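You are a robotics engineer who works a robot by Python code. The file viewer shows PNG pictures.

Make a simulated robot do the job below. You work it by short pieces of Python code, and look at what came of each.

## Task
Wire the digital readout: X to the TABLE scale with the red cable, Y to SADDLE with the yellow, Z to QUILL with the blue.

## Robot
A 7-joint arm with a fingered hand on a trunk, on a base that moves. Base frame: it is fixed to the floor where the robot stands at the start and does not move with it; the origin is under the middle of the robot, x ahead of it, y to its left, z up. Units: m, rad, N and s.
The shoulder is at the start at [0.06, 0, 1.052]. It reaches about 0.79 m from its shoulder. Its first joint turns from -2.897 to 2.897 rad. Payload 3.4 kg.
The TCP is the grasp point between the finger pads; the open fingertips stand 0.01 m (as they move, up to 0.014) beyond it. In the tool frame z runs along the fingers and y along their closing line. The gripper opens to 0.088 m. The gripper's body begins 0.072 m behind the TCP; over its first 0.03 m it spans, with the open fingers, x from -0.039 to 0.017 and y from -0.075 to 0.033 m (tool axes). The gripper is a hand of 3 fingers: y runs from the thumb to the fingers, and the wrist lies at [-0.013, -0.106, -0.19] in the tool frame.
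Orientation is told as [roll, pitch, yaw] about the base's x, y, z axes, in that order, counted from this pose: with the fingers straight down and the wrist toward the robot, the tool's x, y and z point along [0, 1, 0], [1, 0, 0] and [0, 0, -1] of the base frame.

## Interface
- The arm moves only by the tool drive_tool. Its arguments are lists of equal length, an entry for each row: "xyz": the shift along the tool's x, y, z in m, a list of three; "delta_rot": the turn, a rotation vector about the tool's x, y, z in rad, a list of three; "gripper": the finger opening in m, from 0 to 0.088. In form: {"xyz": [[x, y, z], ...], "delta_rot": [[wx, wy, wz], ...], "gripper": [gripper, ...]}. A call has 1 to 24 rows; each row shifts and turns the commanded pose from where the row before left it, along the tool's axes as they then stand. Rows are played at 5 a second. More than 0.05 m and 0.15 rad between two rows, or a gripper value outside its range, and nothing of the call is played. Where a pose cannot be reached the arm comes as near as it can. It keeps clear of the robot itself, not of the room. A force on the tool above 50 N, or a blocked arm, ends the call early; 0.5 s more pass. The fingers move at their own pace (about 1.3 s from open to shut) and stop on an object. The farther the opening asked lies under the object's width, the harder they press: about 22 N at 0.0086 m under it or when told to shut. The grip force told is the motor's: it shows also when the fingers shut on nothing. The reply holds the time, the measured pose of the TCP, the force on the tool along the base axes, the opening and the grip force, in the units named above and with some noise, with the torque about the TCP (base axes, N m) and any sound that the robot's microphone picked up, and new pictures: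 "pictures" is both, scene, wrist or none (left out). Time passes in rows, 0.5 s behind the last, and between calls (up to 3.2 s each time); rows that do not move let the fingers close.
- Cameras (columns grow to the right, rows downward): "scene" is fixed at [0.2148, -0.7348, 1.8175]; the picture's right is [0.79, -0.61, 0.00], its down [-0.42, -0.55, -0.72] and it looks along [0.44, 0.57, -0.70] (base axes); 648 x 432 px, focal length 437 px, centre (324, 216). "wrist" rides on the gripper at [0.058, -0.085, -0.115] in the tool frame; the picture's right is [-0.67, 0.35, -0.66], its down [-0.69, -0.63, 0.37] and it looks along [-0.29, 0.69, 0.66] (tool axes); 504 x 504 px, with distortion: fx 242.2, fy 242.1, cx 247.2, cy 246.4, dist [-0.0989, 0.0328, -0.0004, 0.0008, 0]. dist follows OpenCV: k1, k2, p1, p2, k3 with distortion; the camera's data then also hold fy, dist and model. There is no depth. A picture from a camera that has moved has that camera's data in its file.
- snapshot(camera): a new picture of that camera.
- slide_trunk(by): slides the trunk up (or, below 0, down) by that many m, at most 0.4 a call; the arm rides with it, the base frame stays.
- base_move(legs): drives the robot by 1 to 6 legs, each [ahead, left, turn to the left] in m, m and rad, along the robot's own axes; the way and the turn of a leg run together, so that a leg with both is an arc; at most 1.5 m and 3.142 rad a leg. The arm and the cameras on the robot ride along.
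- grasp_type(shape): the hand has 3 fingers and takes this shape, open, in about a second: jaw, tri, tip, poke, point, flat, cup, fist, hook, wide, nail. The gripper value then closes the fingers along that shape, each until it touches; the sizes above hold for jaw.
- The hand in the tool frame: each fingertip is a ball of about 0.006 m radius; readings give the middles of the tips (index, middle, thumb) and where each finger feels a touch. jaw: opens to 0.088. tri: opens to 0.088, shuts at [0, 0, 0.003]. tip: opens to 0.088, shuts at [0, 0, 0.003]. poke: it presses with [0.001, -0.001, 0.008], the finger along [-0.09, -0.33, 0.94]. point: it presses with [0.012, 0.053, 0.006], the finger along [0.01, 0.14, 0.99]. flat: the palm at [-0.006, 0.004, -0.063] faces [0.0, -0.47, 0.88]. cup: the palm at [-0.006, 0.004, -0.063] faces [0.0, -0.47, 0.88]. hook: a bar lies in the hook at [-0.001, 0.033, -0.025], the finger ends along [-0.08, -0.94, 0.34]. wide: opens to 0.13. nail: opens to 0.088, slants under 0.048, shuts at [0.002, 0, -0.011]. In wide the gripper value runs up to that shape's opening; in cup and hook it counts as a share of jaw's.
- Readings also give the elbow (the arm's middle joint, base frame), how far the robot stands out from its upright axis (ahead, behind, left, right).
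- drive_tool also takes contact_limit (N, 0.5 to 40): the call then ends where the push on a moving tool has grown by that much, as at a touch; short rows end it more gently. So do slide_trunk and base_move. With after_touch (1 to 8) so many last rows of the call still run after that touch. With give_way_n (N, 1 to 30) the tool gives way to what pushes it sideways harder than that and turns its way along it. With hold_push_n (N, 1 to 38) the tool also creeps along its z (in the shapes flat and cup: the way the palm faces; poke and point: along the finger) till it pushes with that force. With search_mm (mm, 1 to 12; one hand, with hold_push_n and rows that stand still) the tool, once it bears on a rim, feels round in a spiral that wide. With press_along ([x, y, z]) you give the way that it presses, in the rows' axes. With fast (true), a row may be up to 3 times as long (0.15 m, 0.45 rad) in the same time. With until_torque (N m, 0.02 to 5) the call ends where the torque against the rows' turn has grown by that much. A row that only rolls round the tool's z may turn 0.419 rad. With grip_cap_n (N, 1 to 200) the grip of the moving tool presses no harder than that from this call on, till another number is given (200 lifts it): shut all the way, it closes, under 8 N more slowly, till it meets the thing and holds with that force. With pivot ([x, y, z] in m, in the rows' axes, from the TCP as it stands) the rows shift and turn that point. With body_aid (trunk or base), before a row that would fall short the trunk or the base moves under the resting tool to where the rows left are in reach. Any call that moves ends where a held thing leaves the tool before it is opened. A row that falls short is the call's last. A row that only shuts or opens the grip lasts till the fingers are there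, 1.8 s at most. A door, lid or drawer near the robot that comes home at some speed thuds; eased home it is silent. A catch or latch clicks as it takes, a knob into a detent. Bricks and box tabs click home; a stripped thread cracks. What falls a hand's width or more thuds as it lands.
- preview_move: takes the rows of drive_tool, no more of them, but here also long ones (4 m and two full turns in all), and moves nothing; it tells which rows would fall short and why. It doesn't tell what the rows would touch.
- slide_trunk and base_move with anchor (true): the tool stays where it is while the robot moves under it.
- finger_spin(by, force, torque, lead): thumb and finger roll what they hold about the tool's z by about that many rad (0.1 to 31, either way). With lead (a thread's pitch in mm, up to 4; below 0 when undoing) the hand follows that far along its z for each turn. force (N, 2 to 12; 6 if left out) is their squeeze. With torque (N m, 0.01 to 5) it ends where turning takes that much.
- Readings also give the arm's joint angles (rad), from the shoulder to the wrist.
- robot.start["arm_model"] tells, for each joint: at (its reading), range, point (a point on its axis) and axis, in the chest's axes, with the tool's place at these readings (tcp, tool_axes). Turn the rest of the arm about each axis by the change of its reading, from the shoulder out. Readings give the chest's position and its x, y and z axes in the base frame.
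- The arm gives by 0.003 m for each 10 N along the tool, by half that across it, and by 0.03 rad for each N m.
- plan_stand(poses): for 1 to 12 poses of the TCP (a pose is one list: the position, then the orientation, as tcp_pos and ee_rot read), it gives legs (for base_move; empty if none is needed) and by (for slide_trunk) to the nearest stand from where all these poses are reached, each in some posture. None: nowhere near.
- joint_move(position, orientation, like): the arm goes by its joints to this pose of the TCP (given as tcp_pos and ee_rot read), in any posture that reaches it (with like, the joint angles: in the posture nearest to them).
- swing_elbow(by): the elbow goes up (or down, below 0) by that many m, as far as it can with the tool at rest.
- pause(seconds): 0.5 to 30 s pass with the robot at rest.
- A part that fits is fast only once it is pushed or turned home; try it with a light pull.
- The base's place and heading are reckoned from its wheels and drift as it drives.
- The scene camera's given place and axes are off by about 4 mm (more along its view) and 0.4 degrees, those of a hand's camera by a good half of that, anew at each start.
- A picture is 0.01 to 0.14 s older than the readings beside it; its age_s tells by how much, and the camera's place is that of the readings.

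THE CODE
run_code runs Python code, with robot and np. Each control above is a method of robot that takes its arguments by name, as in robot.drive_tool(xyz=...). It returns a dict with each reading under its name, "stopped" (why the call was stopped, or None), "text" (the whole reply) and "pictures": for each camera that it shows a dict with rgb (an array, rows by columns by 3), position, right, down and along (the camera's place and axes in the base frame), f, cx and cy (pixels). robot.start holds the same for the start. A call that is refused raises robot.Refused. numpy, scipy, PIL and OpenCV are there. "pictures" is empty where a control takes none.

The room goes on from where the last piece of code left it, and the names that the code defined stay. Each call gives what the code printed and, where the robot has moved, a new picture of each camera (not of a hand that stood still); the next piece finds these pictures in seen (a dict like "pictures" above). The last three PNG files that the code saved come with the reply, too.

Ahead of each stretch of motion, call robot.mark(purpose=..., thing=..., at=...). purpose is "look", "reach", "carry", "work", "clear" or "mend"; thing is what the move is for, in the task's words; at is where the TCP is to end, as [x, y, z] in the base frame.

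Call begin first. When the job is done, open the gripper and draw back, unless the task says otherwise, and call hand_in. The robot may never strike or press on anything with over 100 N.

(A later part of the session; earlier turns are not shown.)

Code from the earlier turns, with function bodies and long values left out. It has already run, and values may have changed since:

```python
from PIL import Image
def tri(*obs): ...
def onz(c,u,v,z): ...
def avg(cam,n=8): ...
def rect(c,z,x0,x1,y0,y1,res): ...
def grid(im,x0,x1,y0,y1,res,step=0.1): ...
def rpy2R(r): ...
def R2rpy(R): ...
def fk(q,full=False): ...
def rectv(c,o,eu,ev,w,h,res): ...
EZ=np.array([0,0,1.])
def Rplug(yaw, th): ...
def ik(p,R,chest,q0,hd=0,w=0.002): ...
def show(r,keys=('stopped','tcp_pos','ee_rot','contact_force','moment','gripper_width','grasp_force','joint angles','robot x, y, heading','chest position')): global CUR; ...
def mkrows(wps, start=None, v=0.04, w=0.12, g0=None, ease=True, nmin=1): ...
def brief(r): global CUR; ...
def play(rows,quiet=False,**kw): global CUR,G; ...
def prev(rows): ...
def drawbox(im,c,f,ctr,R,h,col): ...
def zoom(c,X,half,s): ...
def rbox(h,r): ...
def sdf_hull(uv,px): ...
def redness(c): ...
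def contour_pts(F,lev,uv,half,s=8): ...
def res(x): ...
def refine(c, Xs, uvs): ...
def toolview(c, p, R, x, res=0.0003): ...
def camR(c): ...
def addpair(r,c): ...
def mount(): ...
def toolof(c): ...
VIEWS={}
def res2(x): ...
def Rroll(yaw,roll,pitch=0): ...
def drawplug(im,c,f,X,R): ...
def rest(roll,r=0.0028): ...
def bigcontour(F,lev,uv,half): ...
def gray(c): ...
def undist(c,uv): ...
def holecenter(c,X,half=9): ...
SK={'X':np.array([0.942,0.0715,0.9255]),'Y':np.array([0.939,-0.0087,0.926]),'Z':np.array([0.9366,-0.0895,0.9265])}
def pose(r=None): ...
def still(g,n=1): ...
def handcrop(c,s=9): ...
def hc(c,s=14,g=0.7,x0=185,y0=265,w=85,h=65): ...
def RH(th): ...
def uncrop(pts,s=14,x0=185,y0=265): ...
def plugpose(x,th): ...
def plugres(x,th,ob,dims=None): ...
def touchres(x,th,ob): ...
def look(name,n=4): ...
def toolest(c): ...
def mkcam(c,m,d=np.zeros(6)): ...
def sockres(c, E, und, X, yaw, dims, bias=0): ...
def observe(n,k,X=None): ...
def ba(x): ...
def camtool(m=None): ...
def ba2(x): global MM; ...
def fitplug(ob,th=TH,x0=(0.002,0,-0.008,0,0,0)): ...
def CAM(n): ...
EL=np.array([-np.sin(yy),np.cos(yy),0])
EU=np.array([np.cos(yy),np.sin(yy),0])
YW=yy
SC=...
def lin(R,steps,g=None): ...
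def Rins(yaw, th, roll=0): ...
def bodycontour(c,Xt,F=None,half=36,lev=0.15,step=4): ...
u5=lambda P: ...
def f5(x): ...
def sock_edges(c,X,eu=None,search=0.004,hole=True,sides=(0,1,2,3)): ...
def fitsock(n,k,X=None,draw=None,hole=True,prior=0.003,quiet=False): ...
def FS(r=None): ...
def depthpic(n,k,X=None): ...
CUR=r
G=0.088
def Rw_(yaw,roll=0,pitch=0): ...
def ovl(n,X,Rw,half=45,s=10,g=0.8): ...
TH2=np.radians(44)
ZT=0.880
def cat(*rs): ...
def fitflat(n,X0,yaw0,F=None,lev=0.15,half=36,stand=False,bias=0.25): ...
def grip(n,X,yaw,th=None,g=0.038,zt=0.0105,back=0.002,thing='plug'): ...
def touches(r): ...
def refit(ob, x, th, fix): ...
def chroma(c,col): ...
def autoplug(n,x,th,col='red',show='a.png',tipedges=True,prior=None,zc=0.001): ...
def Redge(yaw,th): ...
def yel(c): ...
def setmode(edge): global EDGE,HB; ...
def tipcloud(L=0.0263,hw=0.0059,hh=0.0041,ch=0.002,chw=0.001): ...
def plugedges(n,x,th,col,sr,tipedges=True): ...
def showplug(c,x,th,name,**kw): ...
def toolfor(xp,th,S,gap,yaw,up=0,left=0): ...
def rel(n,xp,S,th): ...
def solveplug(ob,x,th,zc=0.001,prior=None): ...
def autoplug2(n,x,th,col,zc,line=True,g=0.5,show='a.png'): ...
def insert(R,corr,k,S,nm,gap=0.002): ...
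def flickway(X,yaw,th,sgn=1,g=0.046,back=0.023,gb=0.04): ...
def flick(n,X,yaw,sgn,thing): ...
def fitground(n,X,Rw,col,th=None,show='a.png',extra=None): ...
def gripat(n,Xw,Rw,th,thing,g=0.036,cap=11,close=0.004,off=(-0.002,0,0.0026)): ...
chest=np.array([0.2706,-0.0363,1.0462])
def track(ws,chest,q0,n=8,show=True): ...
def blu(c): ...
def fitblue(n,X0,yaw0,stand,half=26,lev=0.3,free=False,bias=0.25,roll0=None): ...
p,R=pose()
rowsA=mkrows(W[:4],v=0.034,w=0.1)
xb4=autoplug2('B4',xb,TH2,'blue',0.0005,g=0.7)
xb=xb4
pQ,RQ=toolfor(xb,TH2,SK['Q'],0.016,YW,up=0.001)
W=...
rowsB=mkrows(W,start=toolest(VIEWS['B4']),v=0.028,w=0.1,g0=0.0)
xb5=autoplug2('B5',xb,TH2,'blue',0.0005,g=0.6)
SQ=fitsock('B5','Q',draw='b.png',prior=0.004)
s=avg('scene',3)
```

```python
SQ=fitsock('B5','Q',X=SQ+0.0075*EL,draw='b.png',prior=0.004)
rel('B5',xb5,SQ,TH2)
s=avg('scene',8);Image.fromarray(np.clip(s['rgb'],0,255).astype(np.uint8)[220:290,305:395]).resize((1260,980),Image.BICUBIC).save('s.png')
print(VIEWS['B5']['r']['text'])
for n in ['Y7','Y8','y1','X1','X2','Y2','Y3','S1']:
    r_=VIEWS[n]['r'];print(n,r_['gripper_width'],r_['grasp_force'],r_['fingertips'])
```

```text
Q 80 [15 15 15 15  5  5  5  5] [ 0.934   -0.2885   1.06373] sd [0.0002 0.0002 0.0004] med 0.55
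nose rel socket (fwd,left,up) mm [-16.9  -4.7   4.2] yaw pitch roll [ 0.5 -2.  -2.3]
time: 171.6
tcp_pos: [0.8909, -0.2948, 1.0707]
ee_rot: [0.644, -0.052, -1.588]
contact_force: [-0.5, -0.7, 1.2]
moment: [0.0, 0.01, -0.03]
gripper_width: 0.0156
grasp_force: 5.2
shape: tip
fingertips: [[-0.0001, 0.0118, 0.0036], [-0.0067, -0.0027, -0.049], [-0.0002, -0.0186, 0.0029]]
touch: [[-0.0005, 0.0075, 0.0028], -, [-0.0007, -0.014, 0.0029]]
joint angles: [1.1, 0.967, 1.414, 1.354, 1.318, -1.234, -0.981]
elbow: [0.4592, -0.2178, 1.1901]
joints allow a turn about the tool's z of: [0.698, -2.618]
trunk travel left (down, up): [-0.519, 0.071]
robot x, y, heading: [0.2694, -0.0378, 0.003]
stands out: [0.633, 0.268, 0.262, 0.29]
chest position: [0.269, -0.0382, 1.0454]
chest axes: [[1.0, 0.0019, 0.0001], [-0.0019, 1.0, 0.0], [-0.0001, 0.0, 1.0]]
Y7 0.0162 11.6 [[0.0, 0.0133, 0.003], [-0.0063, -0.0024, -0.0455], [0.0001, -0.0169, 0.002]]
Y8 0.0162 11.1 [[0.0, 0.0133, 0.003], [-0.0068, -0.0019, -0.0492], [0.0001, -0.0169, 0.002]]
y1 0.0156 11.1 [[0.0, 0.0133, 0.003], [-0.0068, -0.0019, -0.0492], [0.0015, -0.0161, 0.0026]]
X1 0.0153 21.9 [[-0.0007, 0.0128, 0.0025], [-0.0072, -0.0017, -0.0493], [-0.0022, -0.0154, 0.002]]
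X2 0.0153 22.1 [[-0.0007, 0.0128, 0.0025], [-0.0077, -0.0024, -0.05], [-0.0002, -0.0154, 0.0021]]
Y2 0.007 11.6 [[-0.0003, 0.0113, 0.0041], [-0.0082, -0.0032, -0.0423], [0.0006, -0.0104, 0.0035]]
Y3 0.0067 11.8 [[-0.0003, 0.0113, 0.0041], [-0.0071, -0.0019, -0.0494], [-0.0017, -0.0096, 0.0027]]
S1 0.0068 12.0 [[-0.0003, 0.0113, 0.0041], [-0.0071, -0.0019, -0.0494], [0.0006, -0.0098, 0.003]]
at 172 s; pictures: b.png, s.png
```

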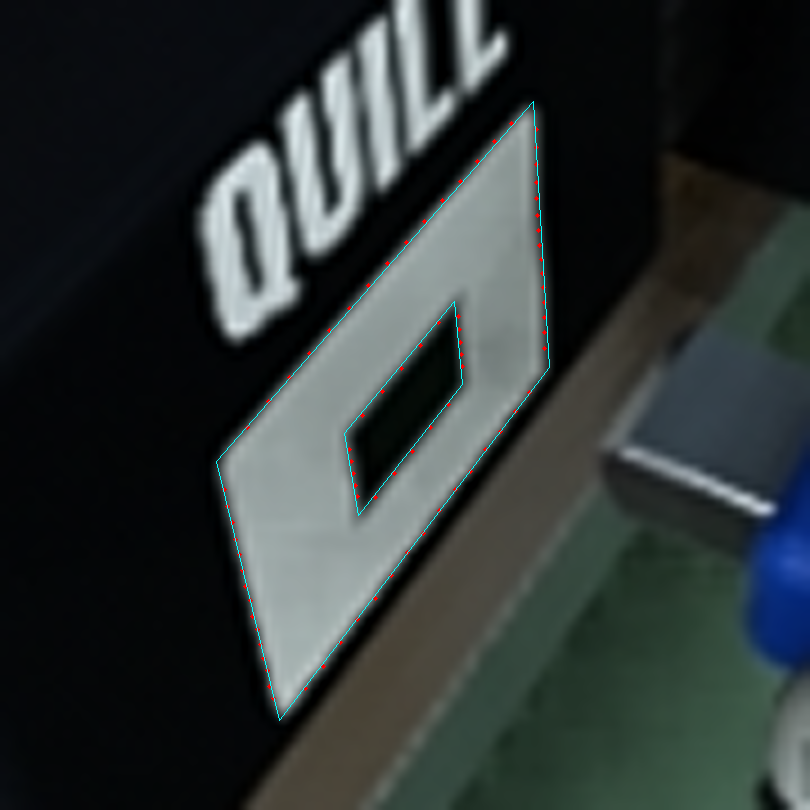

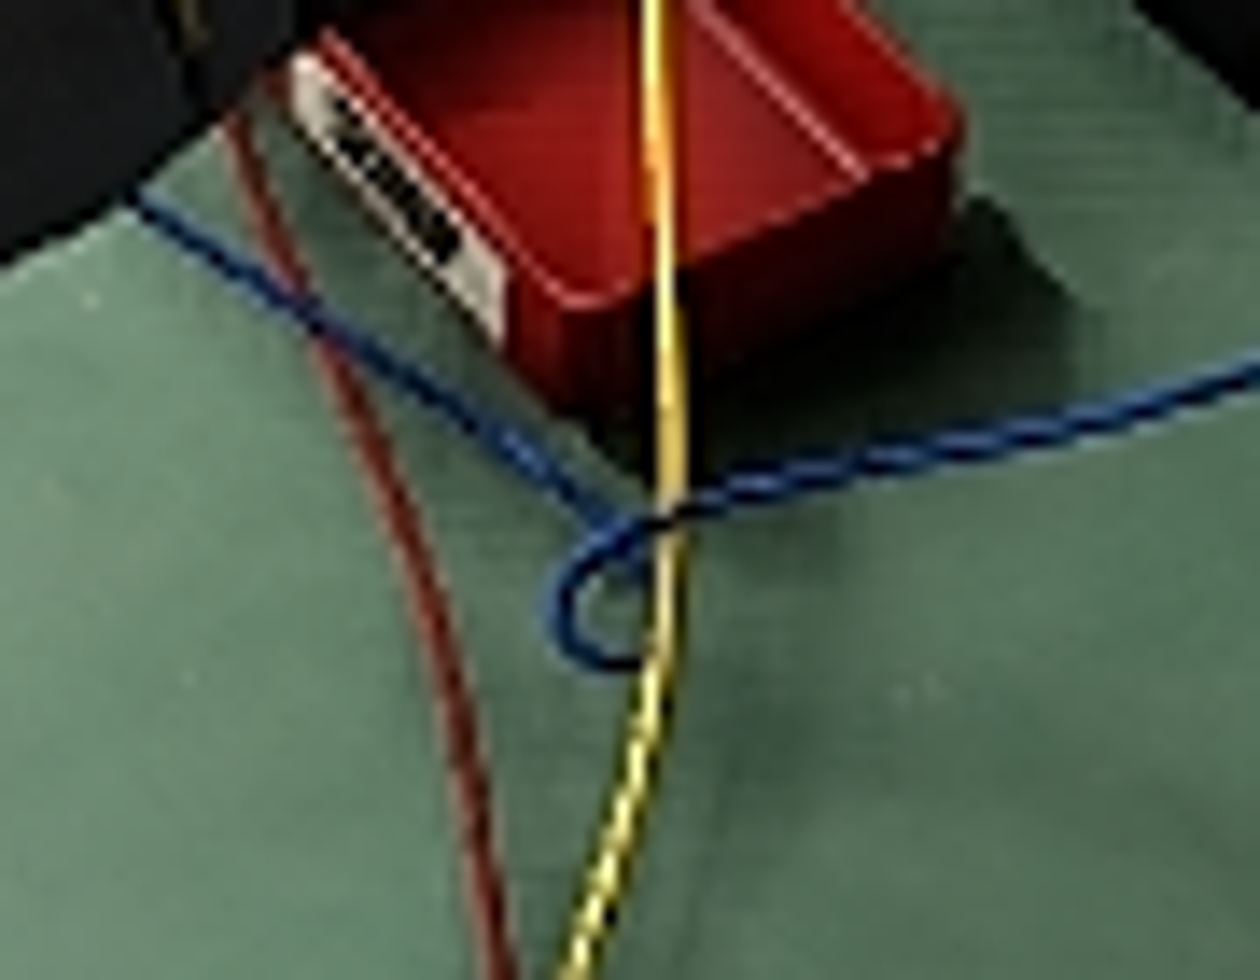

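```python
xb=xb5;SK['Q']=SQ
pT,RT=toolfor(xb,TH2,SQ,0.0025,YW,up=0.0)
r=play(mkrows([(pT-0.005*EU,RT,G),(pT,RT,G)],start=toolest(VIEWS['B5']),v=0.006,ease=False),contact_limit=4,grip_cap_n=14)
look('B6')
xb6=autoplug2('B6',xb,TH2,'blue',0.0005,g=0.55)
SQ2=fitsock('B6','Q',draw='b.png',hole=False,prior=0.001)
rel('B6',xb6,SQ2,TH2); rel('B6',xb6,SQ,TH2)
```

```text
time: 172.9
tcp_pos: [0.9051, -0.2895, 1.0663]
ee_rot: [0.615, -0.01, -1.598]
contact_force: [-0.1, 0.0, -0.4]
moment: [0.02, -0.03, -0.02]
gripper_width: 0.0174
grasp_force: 6.0
fingertips: [[-0.0002, 0.0118, 0.0034], [-0.0079, -0.0017, -0.0494], [0.0005, -0.0187, 0.0022]]
touch: [[0.0, 0.0087, 0.0032], -, [-0.0005, -0.0124, 0.0018]]
joint angles: [0.997, 1.005, 1.389, 1.213, 1.353, -1.272, -1.044]
joints allow a turn about the tool's z of: [0.524, -1.222]
B6 pos mm [ 0.6  2.  -2.9] ypr [ -1.2 -10.2  -1.5] bias 0.21 n 50 4 2
Q 50 [13 15 15  7] [ 0.93449 -0.2881   1.06274] sd [0.0002 0.0003 0.0005] med 0.5
nose rel socket (fwd,left,up) mm [-2.9  0.2  1.3] yaw pitch roll [-0.8 -1.4 -2.2]
nose rel socket (fwd,left,up) mm [-2.4  0.6  0.3] yaw pitch roll [-0.8 -1.4 -2.2]
at 173 s; pictures: scene, wrist, a.png, b.png
```

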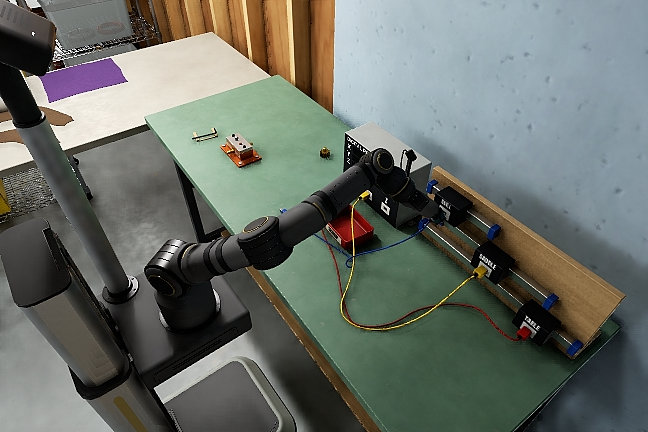

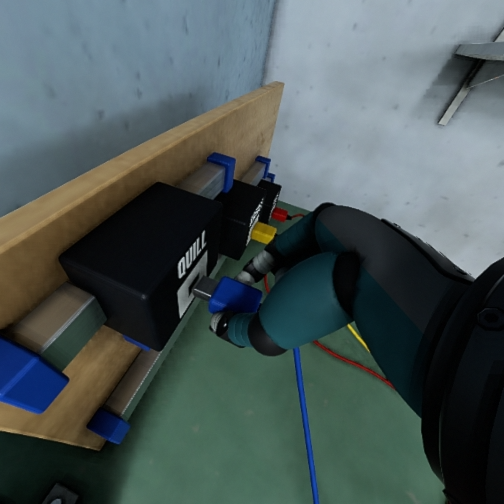

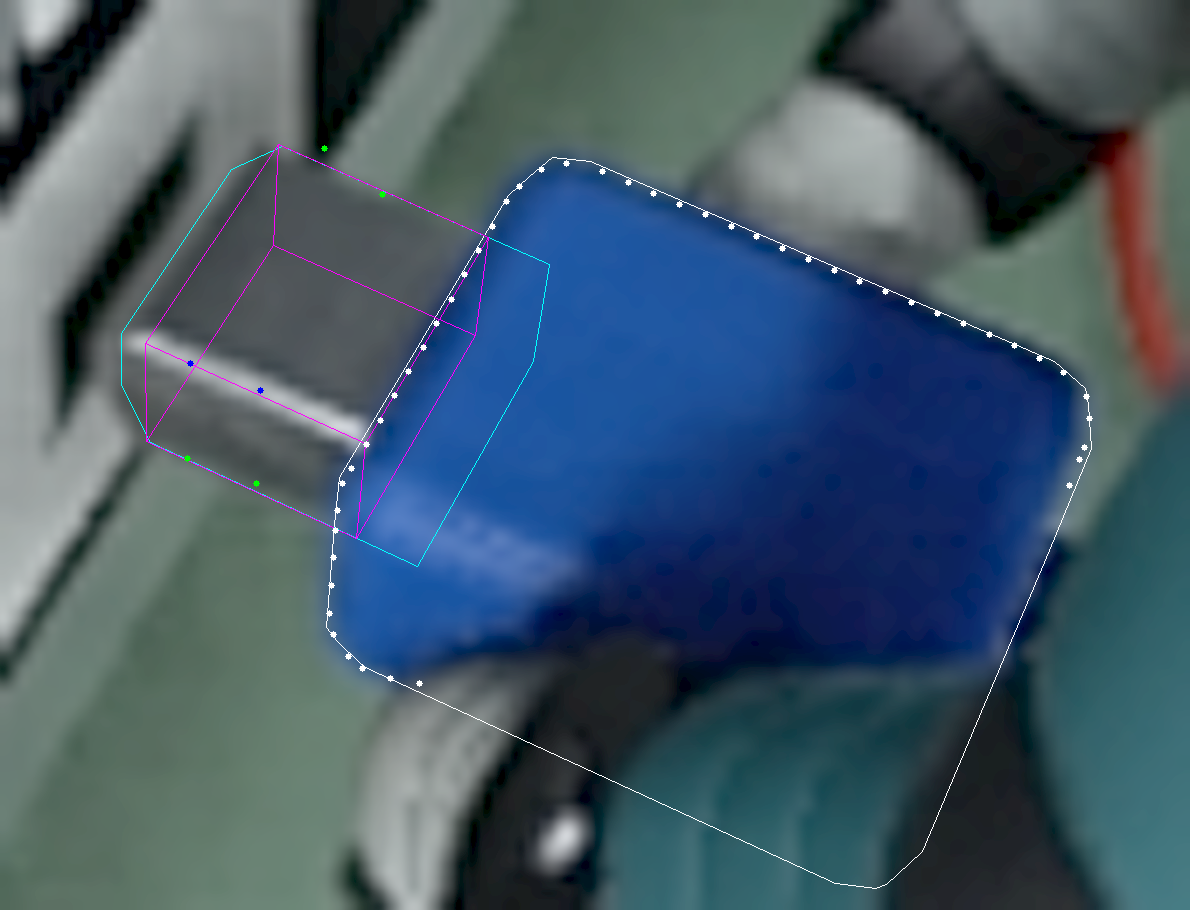

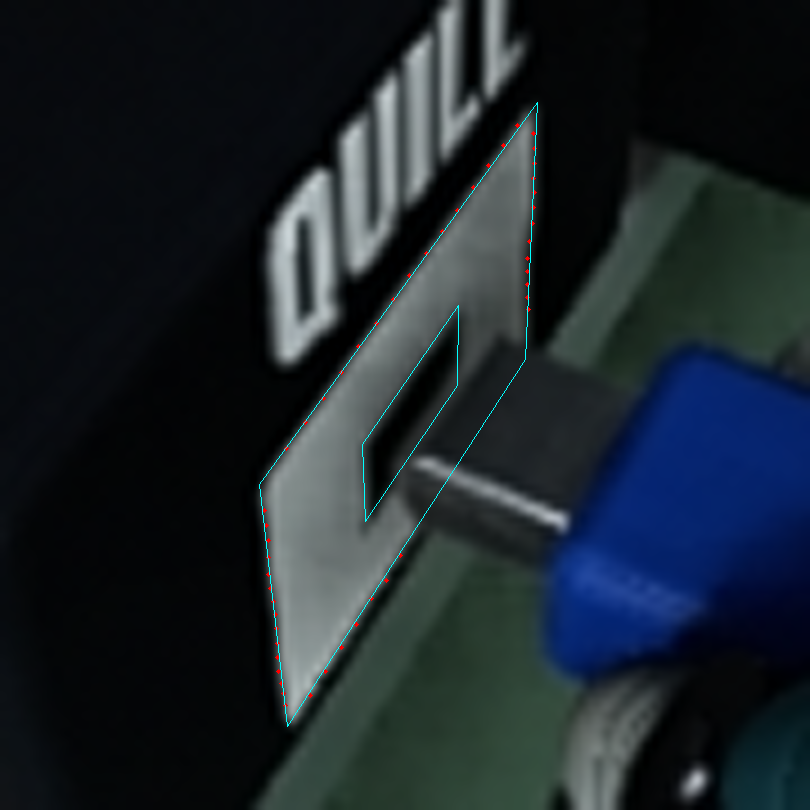

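```python
robot.mark(purpose='work',thing='push blue plug into the QUILL socket',at=(pT+0.015*EU).tolist())
R=pose()[1]
d=insert(R,(-0.0002,-0.001),'Q',SQ2,'B7',gap=0.0027)
brief(CUR)
look('B7')
xb7=autoplug2('B7',xb6,TH2,'blue',0.0005,g=0.55,line=False)
rel('B7',xb7,SQ2,TH2)
```

```text
STOPPED stopped in row 8: the force on the tool changed by as much as was asked; the commanded pose now lies on the row's line, as far along as the tool got
depth about 6.9 [-3.2446   1.29329  0.9    ] [-0.01, -0.01, 0.04]
time: 175.3
tcp_pos: [0.9155, -0.2902, 1.0648]
ee_rot: [0.614, -0.01, -1.599]
contact_force: [-3.2, 1.4, 0.9]
moment: [-0.01, -0.01, 0.04]
gripper_width: 0.0159
grasp_force: 14.1
fingertips: [[0.0005, 0.0123, 0.0033], [-0.0089, -0.0012, -0.0496], [-0.0012, -0.0171, 0.0015]]
touch: [[-0.0003, 0.0084, 0.0027], -, [-0.0004, -0.013, 0.0019]]
joint angles: [0.944, 1.026, 1.367, 1.14, 1.347, -1.265, -1.07]
joints allow a turn about the tool's z of: [0.524, -1.222]
stopped in row 8: the force on the tool changed by as much as was asked; the commanded pose now lies on the row's line, as far along as the tool got
B7 pos mm [-0.6  1.5 -2.9] ypr [  4.1 -11.2  -1.8] bias 0.24 n 49 3 0
nose rel socket (fwd,left,up) mm [5.5 0.7 0.5] yaw pitch roll [ 4.3 -2.3 -1.8]
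at 175 s; pictures: scene, wrist, a.png
```

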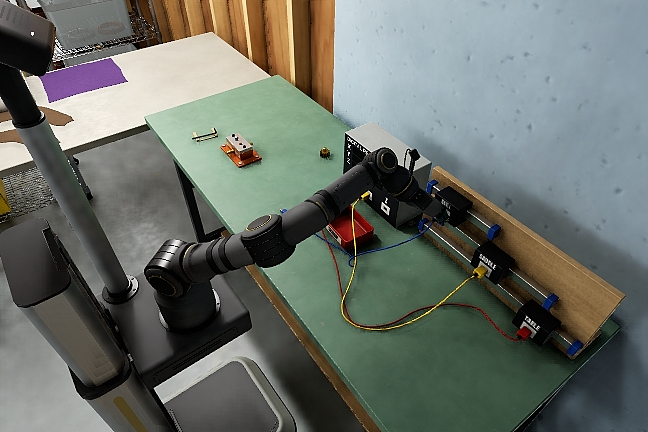

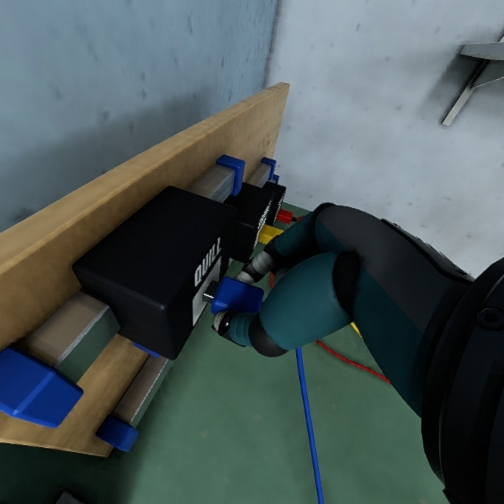

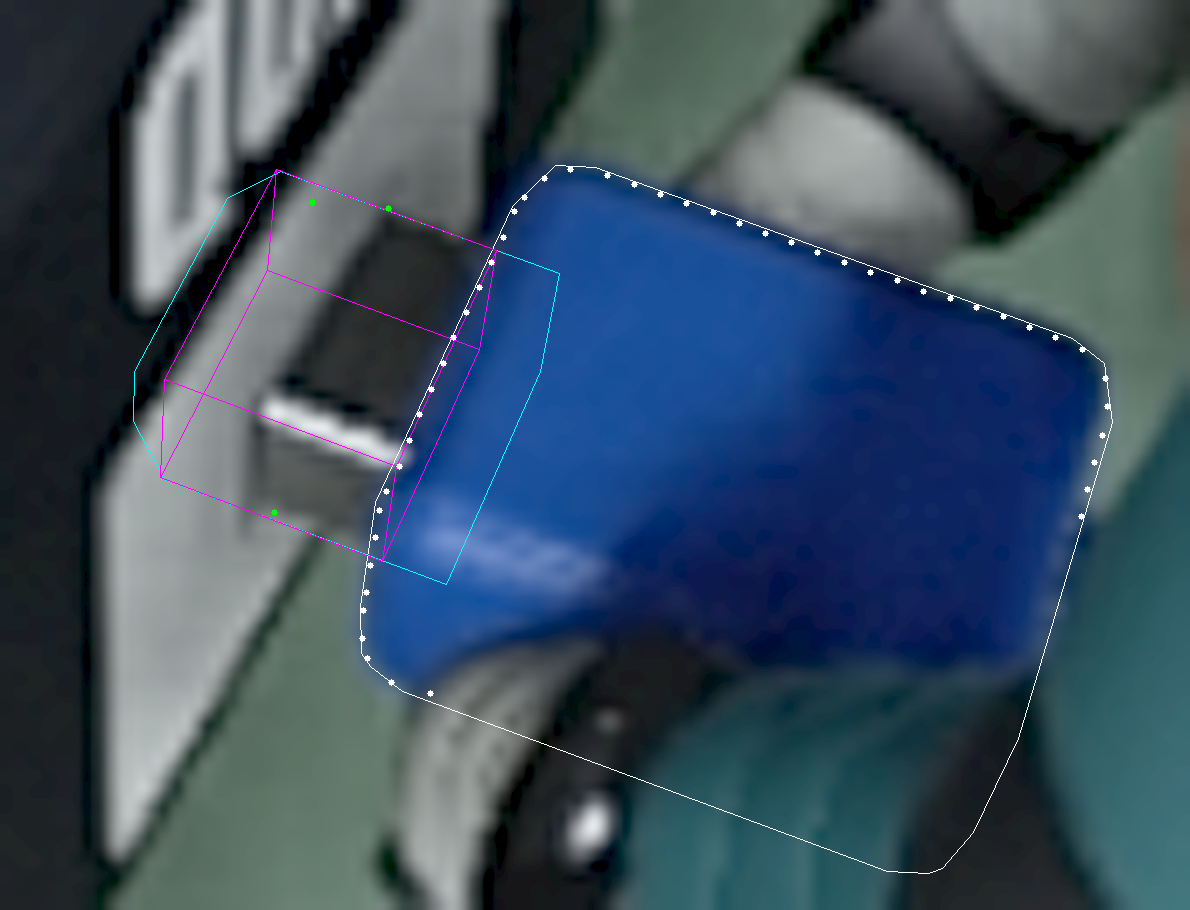

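```python
p0=pose()[0]
r=play(lin(R,[(0.0008,0.0013,0.0006)]+[(0.002,0,0)]*3+[(0.0015,0,0)]*6),contact_limit=20,grip_cap_n=200)
print((pose()[0]-p0)@np.c_[EU,EL,EZ],FS())
look('B8')
im,f=zoom(CAM('B8'),SQ2,55,9);Image.fromarray((255*(im/255.)**0.7).astype(np.uint8)).save('a.png')
```

```text
time: 177.8
tcp_pos: [0.9263, -0.2896, 1.067]
ee_rot: [0.607, -0.008, -1.602]
contact_force: [-19.3, 2.3, 0.3]
moment: [0.09, 0.07, -0.14]
gripper_width: 0.0144
grasp_force: 22.1
fingertips: [[0.0001, 0.0113, 0.0025], [-0.0089, -0.0012, -0.0496], [-0.004, -0.0169, 0.0017]]
touch: [[-0.0006, 0.0081, 0.0042], -, [-0.0041, -0.0129, 0.0021]]
joint angles: [0.864, 1.054, 1.344, 1.026, 1.346, -1.272, -1.119]
joints allow a turn about the tool's z of: [0.349, -1.222]
heard: snap
[0.01084 0.00157 0.00249] [-19.36557   1.65976   0.3    ]
at 178 s; pictures: scene, wrist, a.png
```

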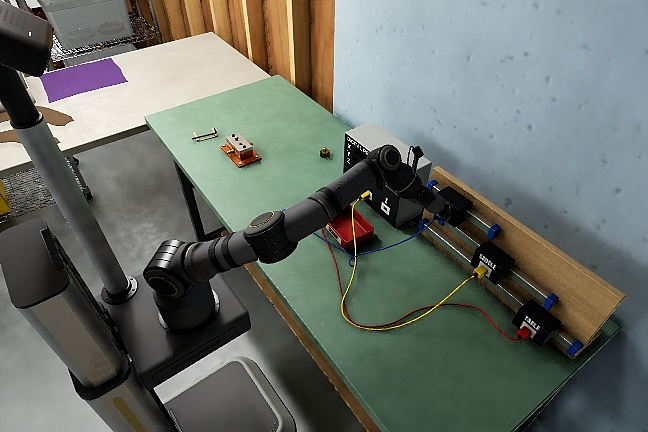

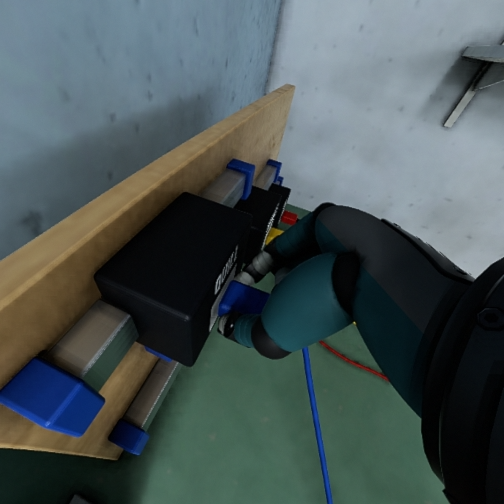

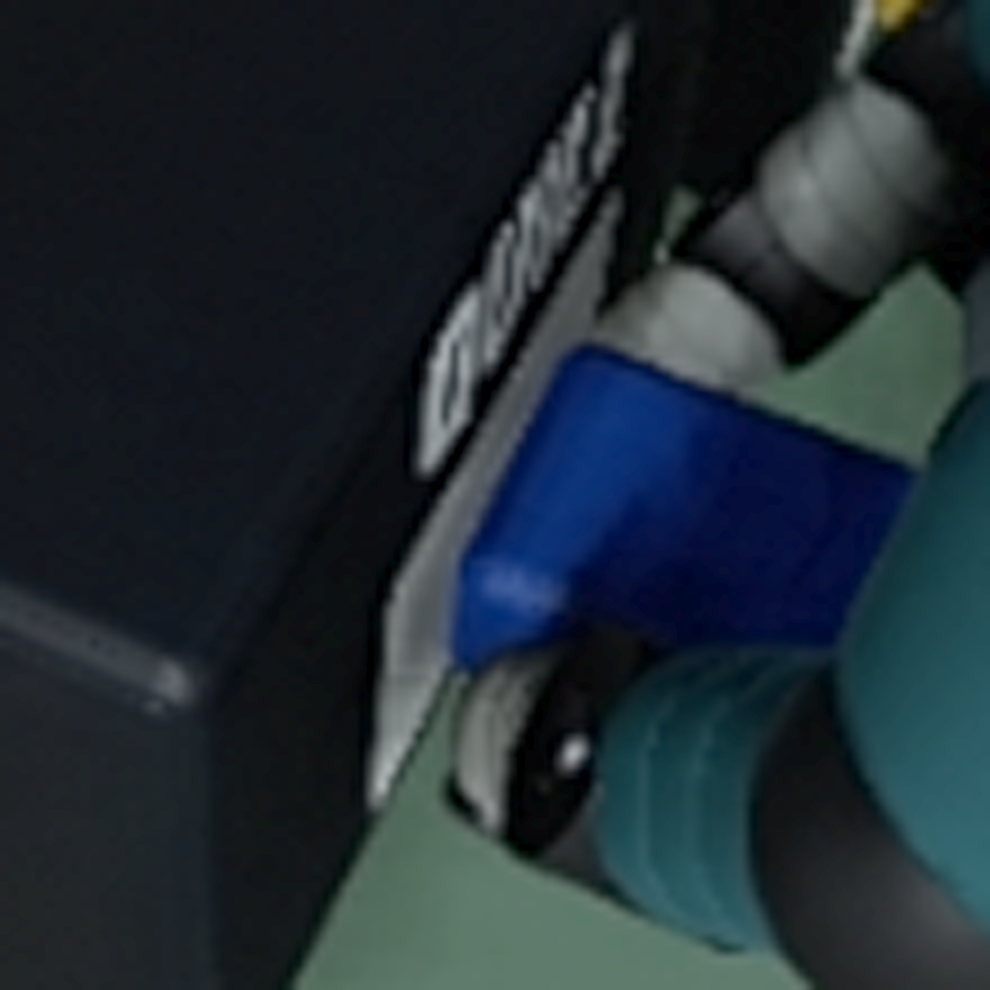

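```python
robot.mark(purpose='work',thing='light pull on the blue plug in QUILL',at=(pose()[0]-0.005*EU).tolist())
r=play(lin(R,[(-0.0045,0,0)]*3+[(0,0,0)]*2))
print(FS())
look('B9')
im,f=zoom(CAM('B9'),SQ2,55,9);Image.fromarray((255*(im/255.)**0.7).astype(np.uint8)).save('a.png')
s=avg('scene',8);Image.fromarray(np.clip(s['rgb'],0,255).astype(np.uint8)[195:280,265:375]).resize((1320,1020),Image.BICUBIC).save('s.png')
cs=dict(SC);cs['rgb']=s['rgb']
im=grid(rect(cs,ZT+0.008,0.55,0.95,-0.3,0.25,0.0005),0.55,0.95,-0.3,0.25,0.0005)
Image.fromarray(np.clip(im,0,255).astype(np.uint8)).save('b.png')
```

```text
time: 178.9
tcp_pos: [0.9208, -0.29, 1.065]
ee_rot: [0.614, -0.013, -1.596]
contact_force: [6.4, -2.2, 2.6]
mean force: [4.89, -1.64, 3.81]
moment: [0.03, -0.04, -0.01]
gripper_width: 0.0149
grasp_force: 21.6
fingertips: [[0.001, 0.0116, 0.0033], [-0.0089, -0.0012, -0.0496], [-0.0015, -0.0161, 0.0018]]
touch: [[0.0001, 0.0097, 0.0025], -, [-0.0012, -0.0138, 0.0019]]
joint angles: [0.92, 1.03, 1.356, 1.112, 1.349, -1.262, -1.082]
joints allow a turn about the tool's z of: [0.524, -1.222]
[ 4.94162 -1.4772   3.81   ]
at 179 s; pictures: scene, wrist, a.png, s.png, b.png
```

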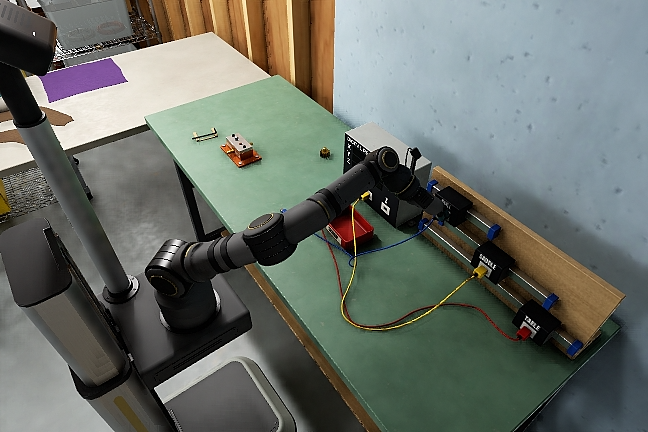

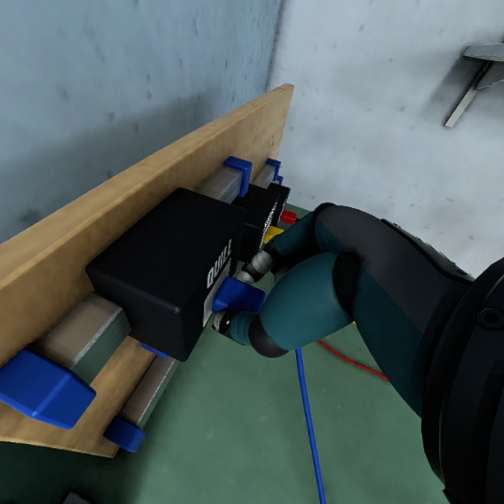

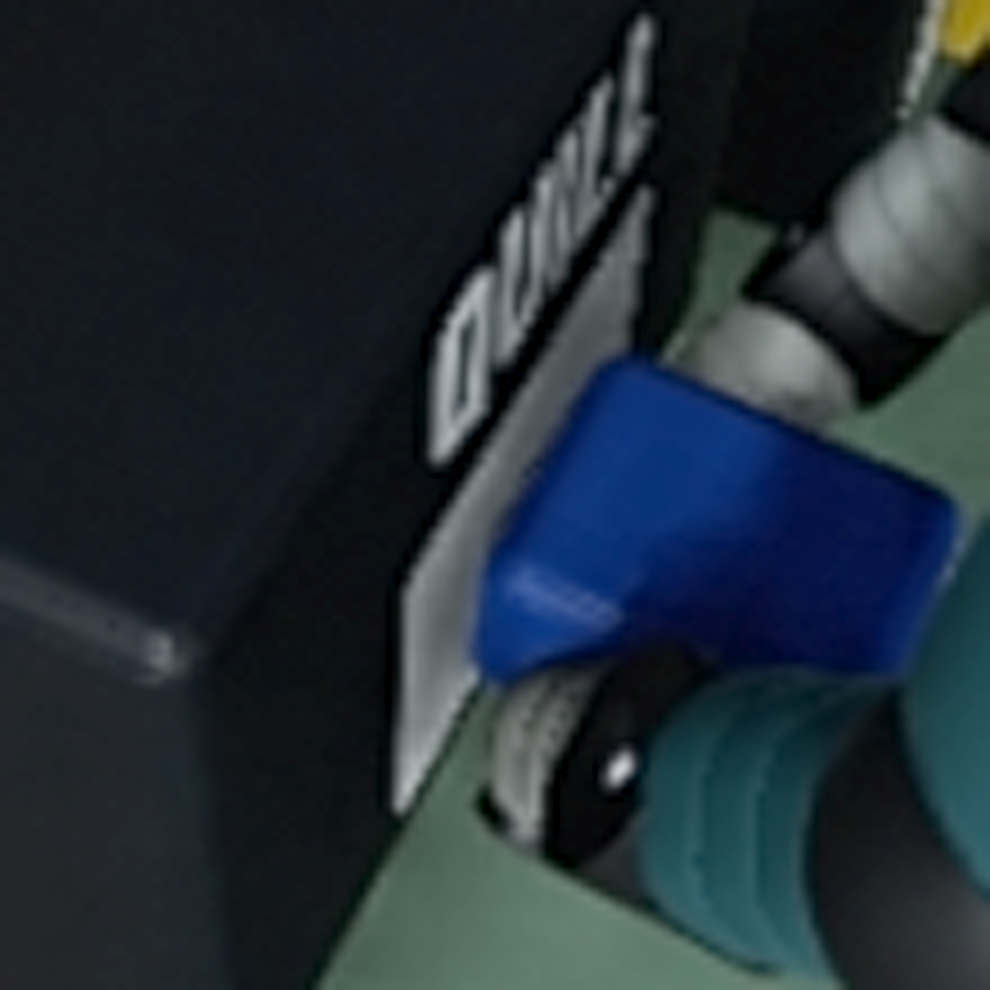

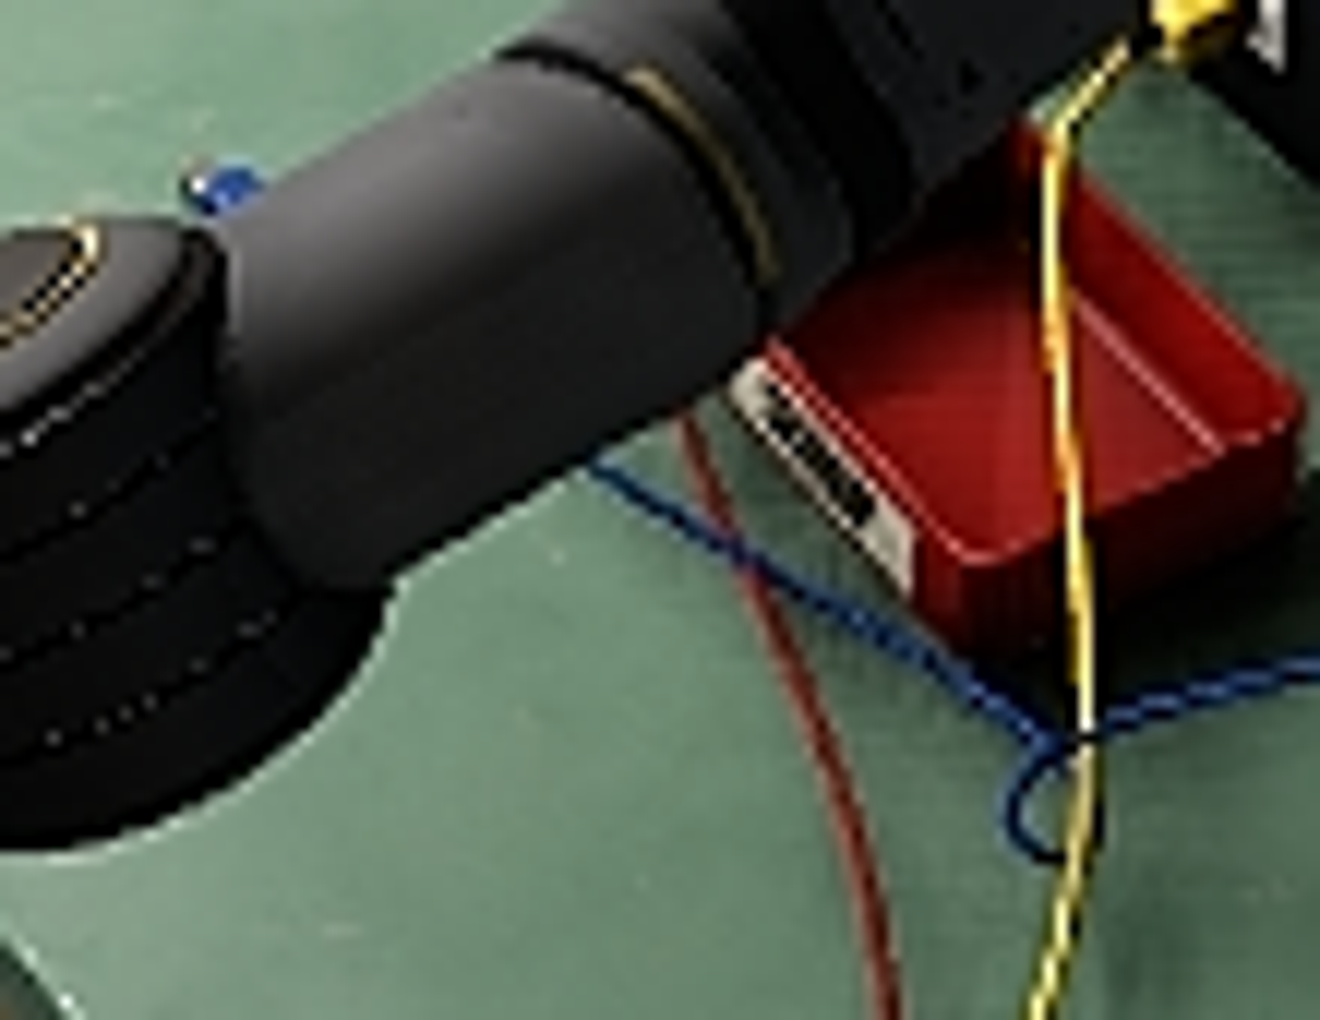

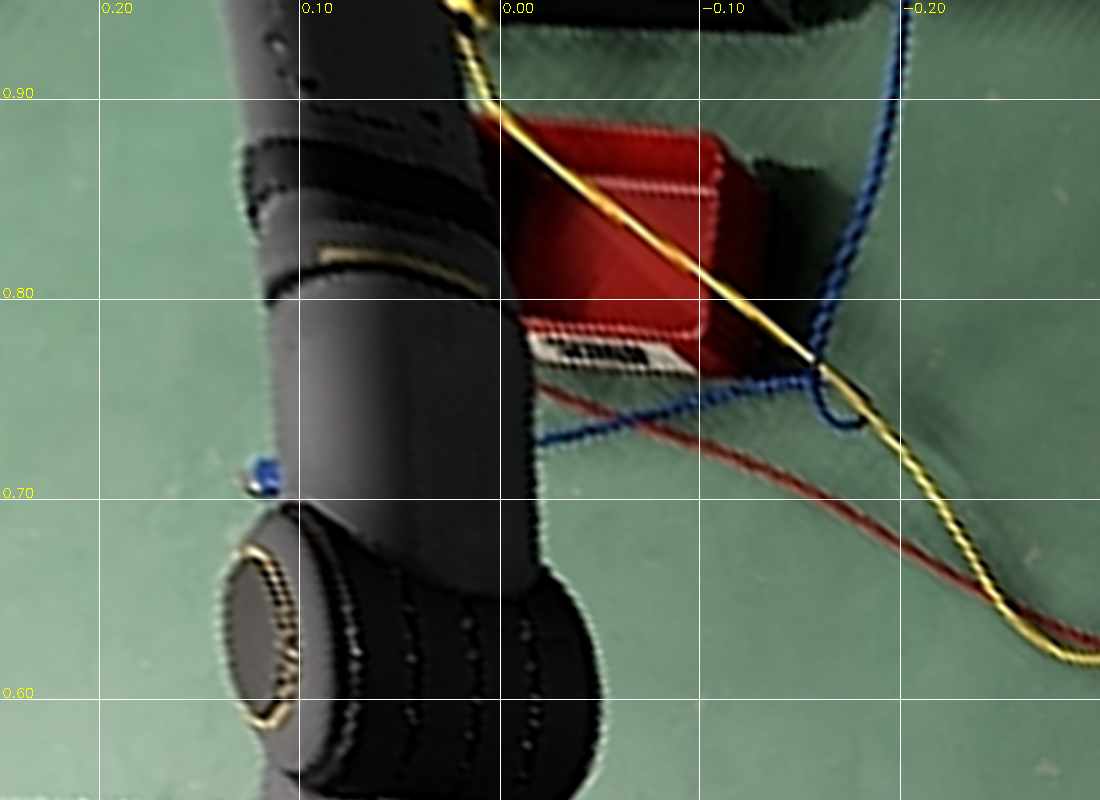

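```python
print(onz(cs,284.5,212.5,ZT+0.012))
Xb=np.array([0.703,0.100,0.891]);yb=np.radians(98)
down,arc,ret,b=flickway(Xb,yb,TH2,+1)
hov=Xb+0.007*b;hov[2]=ZT+0.045;Rb=down[0][1]
p,R=pose()
rows0=lin(R,[(0.002,0,0.001),(0,0,0)]);rows0['gripper']=[G,0.036]
p1=p+0.0005*EU+0.001*EZ
rows1=mkrows([(p1-0.010*EU+0.02*EZ,R,0.036),(p1-0.04*EU+0.035*EZ,R,0.04)],start=(p1,R),v=0.022,g0=0.036,ease=False)
W=[(np.array([0.82,-0.13,1.07]),Rplug(0.55,TH2),0.046),(np.array([0.755,0.03,1.0]),Rplug(1.25,TH2),0.046),(hov+np.array([0.006,-0.01,0.025]),Rplug(yb-0.06,TH2),0.046),(hov,Rb,0.046)]
rows2=mkrows(W,start=(p1-0.04*EU+0.035*EZ,R),v=0.042,w=0.125,g0=0.04)
prev(cat(rows0,rows1,rows2))
pZ,RZ=toolfor(np.array([0.001,0.001,-0.002,0,0,0]),TH2,SK['Z'],0.012,YW)
q=track([(p,R)]+[w_[:2] for w_ in W]+[(np.array([0.703,0.1,0.891]),Rplug(yb,TH2-0.15)),(np.array([0.78,0.0,0.99]),Rplug(0.8,TH2)),(pZ,RZ)],chest,np.array(CUR['joint angles']))
```

```text
[0.70712 0.10295 0.892  ]
20 rows
every row is in reach
fingertips at the last pose, as now bent (base frame): [[0.721, 0.108, 0.924], [0.714, 0.063, 0.956], [0.694, 0.102, 0.923]]
[ 0.82 -0.13  1.07] [ 1.57  1.    1.84  2.06  1.36 -0.95 -1.  ] err 0.0 margin 0.51
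[0.755 0.03  1.   ] [ 1.53  1.2   1.78  2.33  1.41 -0.62 -1.41] err 0.0 margin 0.24
[0.716 0.091 0.95 ] [ 1.41  1.37  1.63  2.33  1.61 -0.52 -1.95] err 0.0 margin 0.24
[0.71  0.101 0.925] [ 1.37  1.4   1.55  2.32  1.58 -0.49 -2.01] err 0.0 margin 0.24
[0.703 0.1   0.891] [ 1.32  1.34  1.49  2.36  1.33 -0.53 -1.83] err 0.0 margin 0.2
[0.78 0.   0.99] [ 1.36  1.34  1.78  2.36  0.99 -1.14 -0.86] err 0.0 margin 0.2
[ 0.9   -0.089  0.926] [ 0.78  1.38  1.45  1.67  0.81 -1.62 -0.35] err 0.0 margin 0.39
at 179 s; pictures: scene, wrist
```

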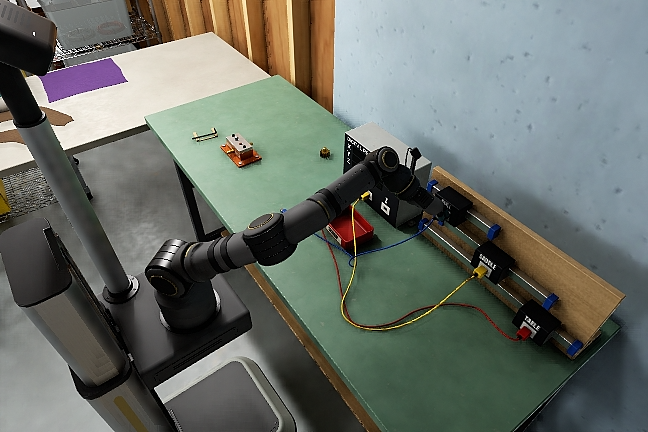

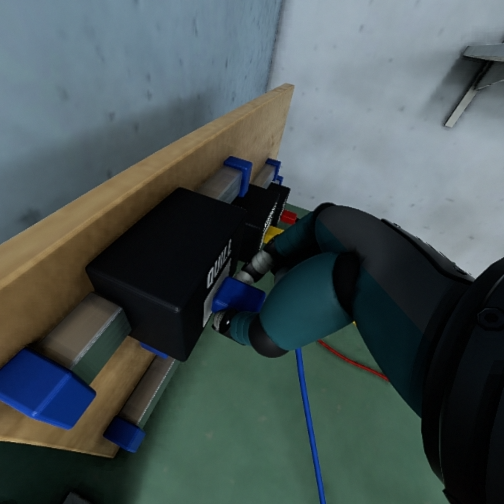

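```python
robot.mark(purpose='clear',thing='blue plug in the QUILL socket',at=(p1-0.04*EU+0.035*EZ).tolist())
play(cat(rows0,rows1),quiet=True)
robot.mark(purpose='reach',thing='second blue cable plug',at=hov.tolist())
r=play(rows2)
c=look('C1')
Image.fromarray(np.clip(c['rgb'],0,255).astype(np.uint8)).resize((1008,1008),Image.LANCZOS).save('w.png')
```

```text
time: 185.0
tcp_pos: [0.7089, 0.1043, 0.9257]
ee_rot: [0.77, 0.0, 0.14]
contact_force: [-0.5, -0.1, 0.2]
moment: [0.02, 0.0, 0.03]
gripper_width: 0.0445
grasp_force: 0.1
fingertips: [[-0.0001, 0.0274, 0.0033], [-0.0083, -0.004, -0.0401], [0.0002, -0.0291, 0.0017]]
joint angles: [1.353, 1.325, 1.51, 2.318, 1.592, -0.405, -1.981]
joints allow a turn about the tool's z of: [6.109, -0.524]
at 185 s; pictures: scene, wrist, w.png
```

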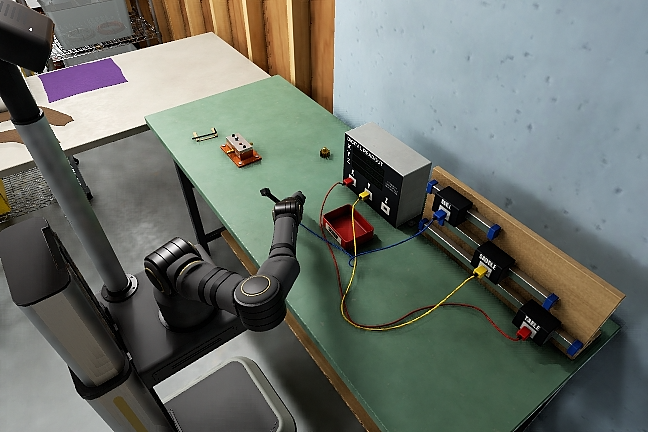

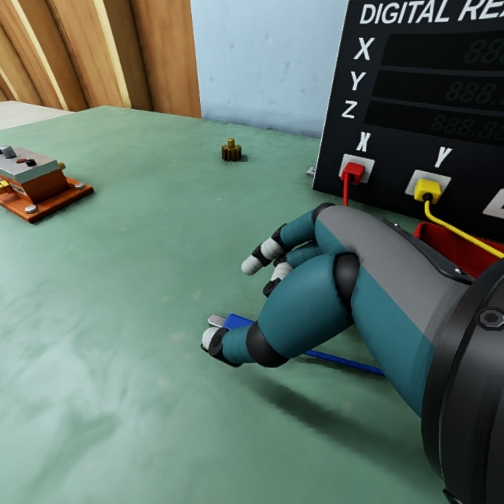

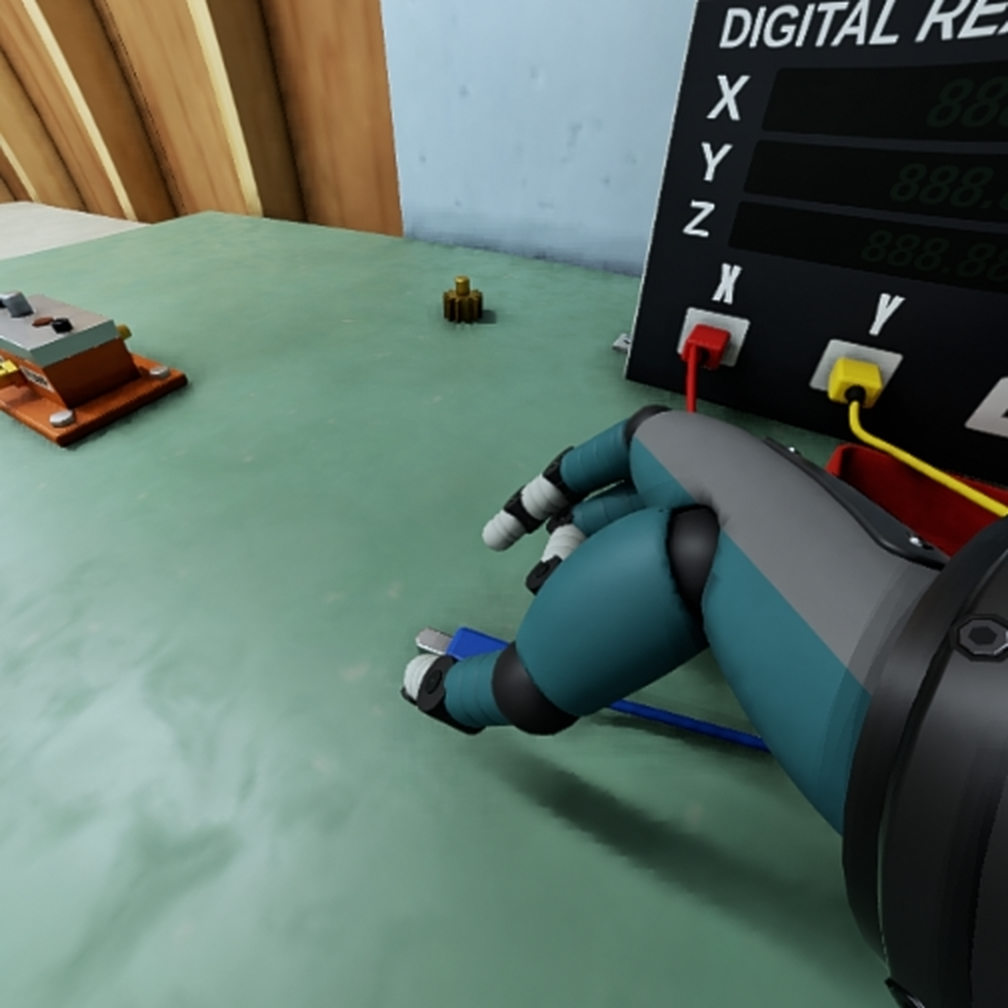

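```python
X0=onz(CAM('C1'),238,329,ZT+0.011);print(X0)
Xc,yc,Rc_=fitblue('C1',X0,np.radians(98),True,half=26)
Image.fromarray(ovl('C1',Xc,Rc_,40,12)).save('a.png')
Xc2,yc2,Rc2=fitblue('C1',X0,np.radians(98),False,half=26)
Image.fromarray(ovl('C1',Xc2,Rc2,40,12)).save('b.png')
s=avg('scene',8);Image.fromarray(np.clip(s['rgb'],0,255).astype(np.uint8)[190:280,265:385]).resize((1200,900),Image.BICUBIC).save('s.png')
```

```text
[0.70677 0.10299 0.891  ]
plug [0.7051 0.0973 0.891 ] yaw roll pitch [96.2 90.  -0. ] n 77 inl 1.0
plug [0.7052 0.0995 0.8875] yaw roll pitch [96.3  0.  -0. ] n 77 inl 1.0
at 185 s; pictures: a.png, b.png, s.png
```

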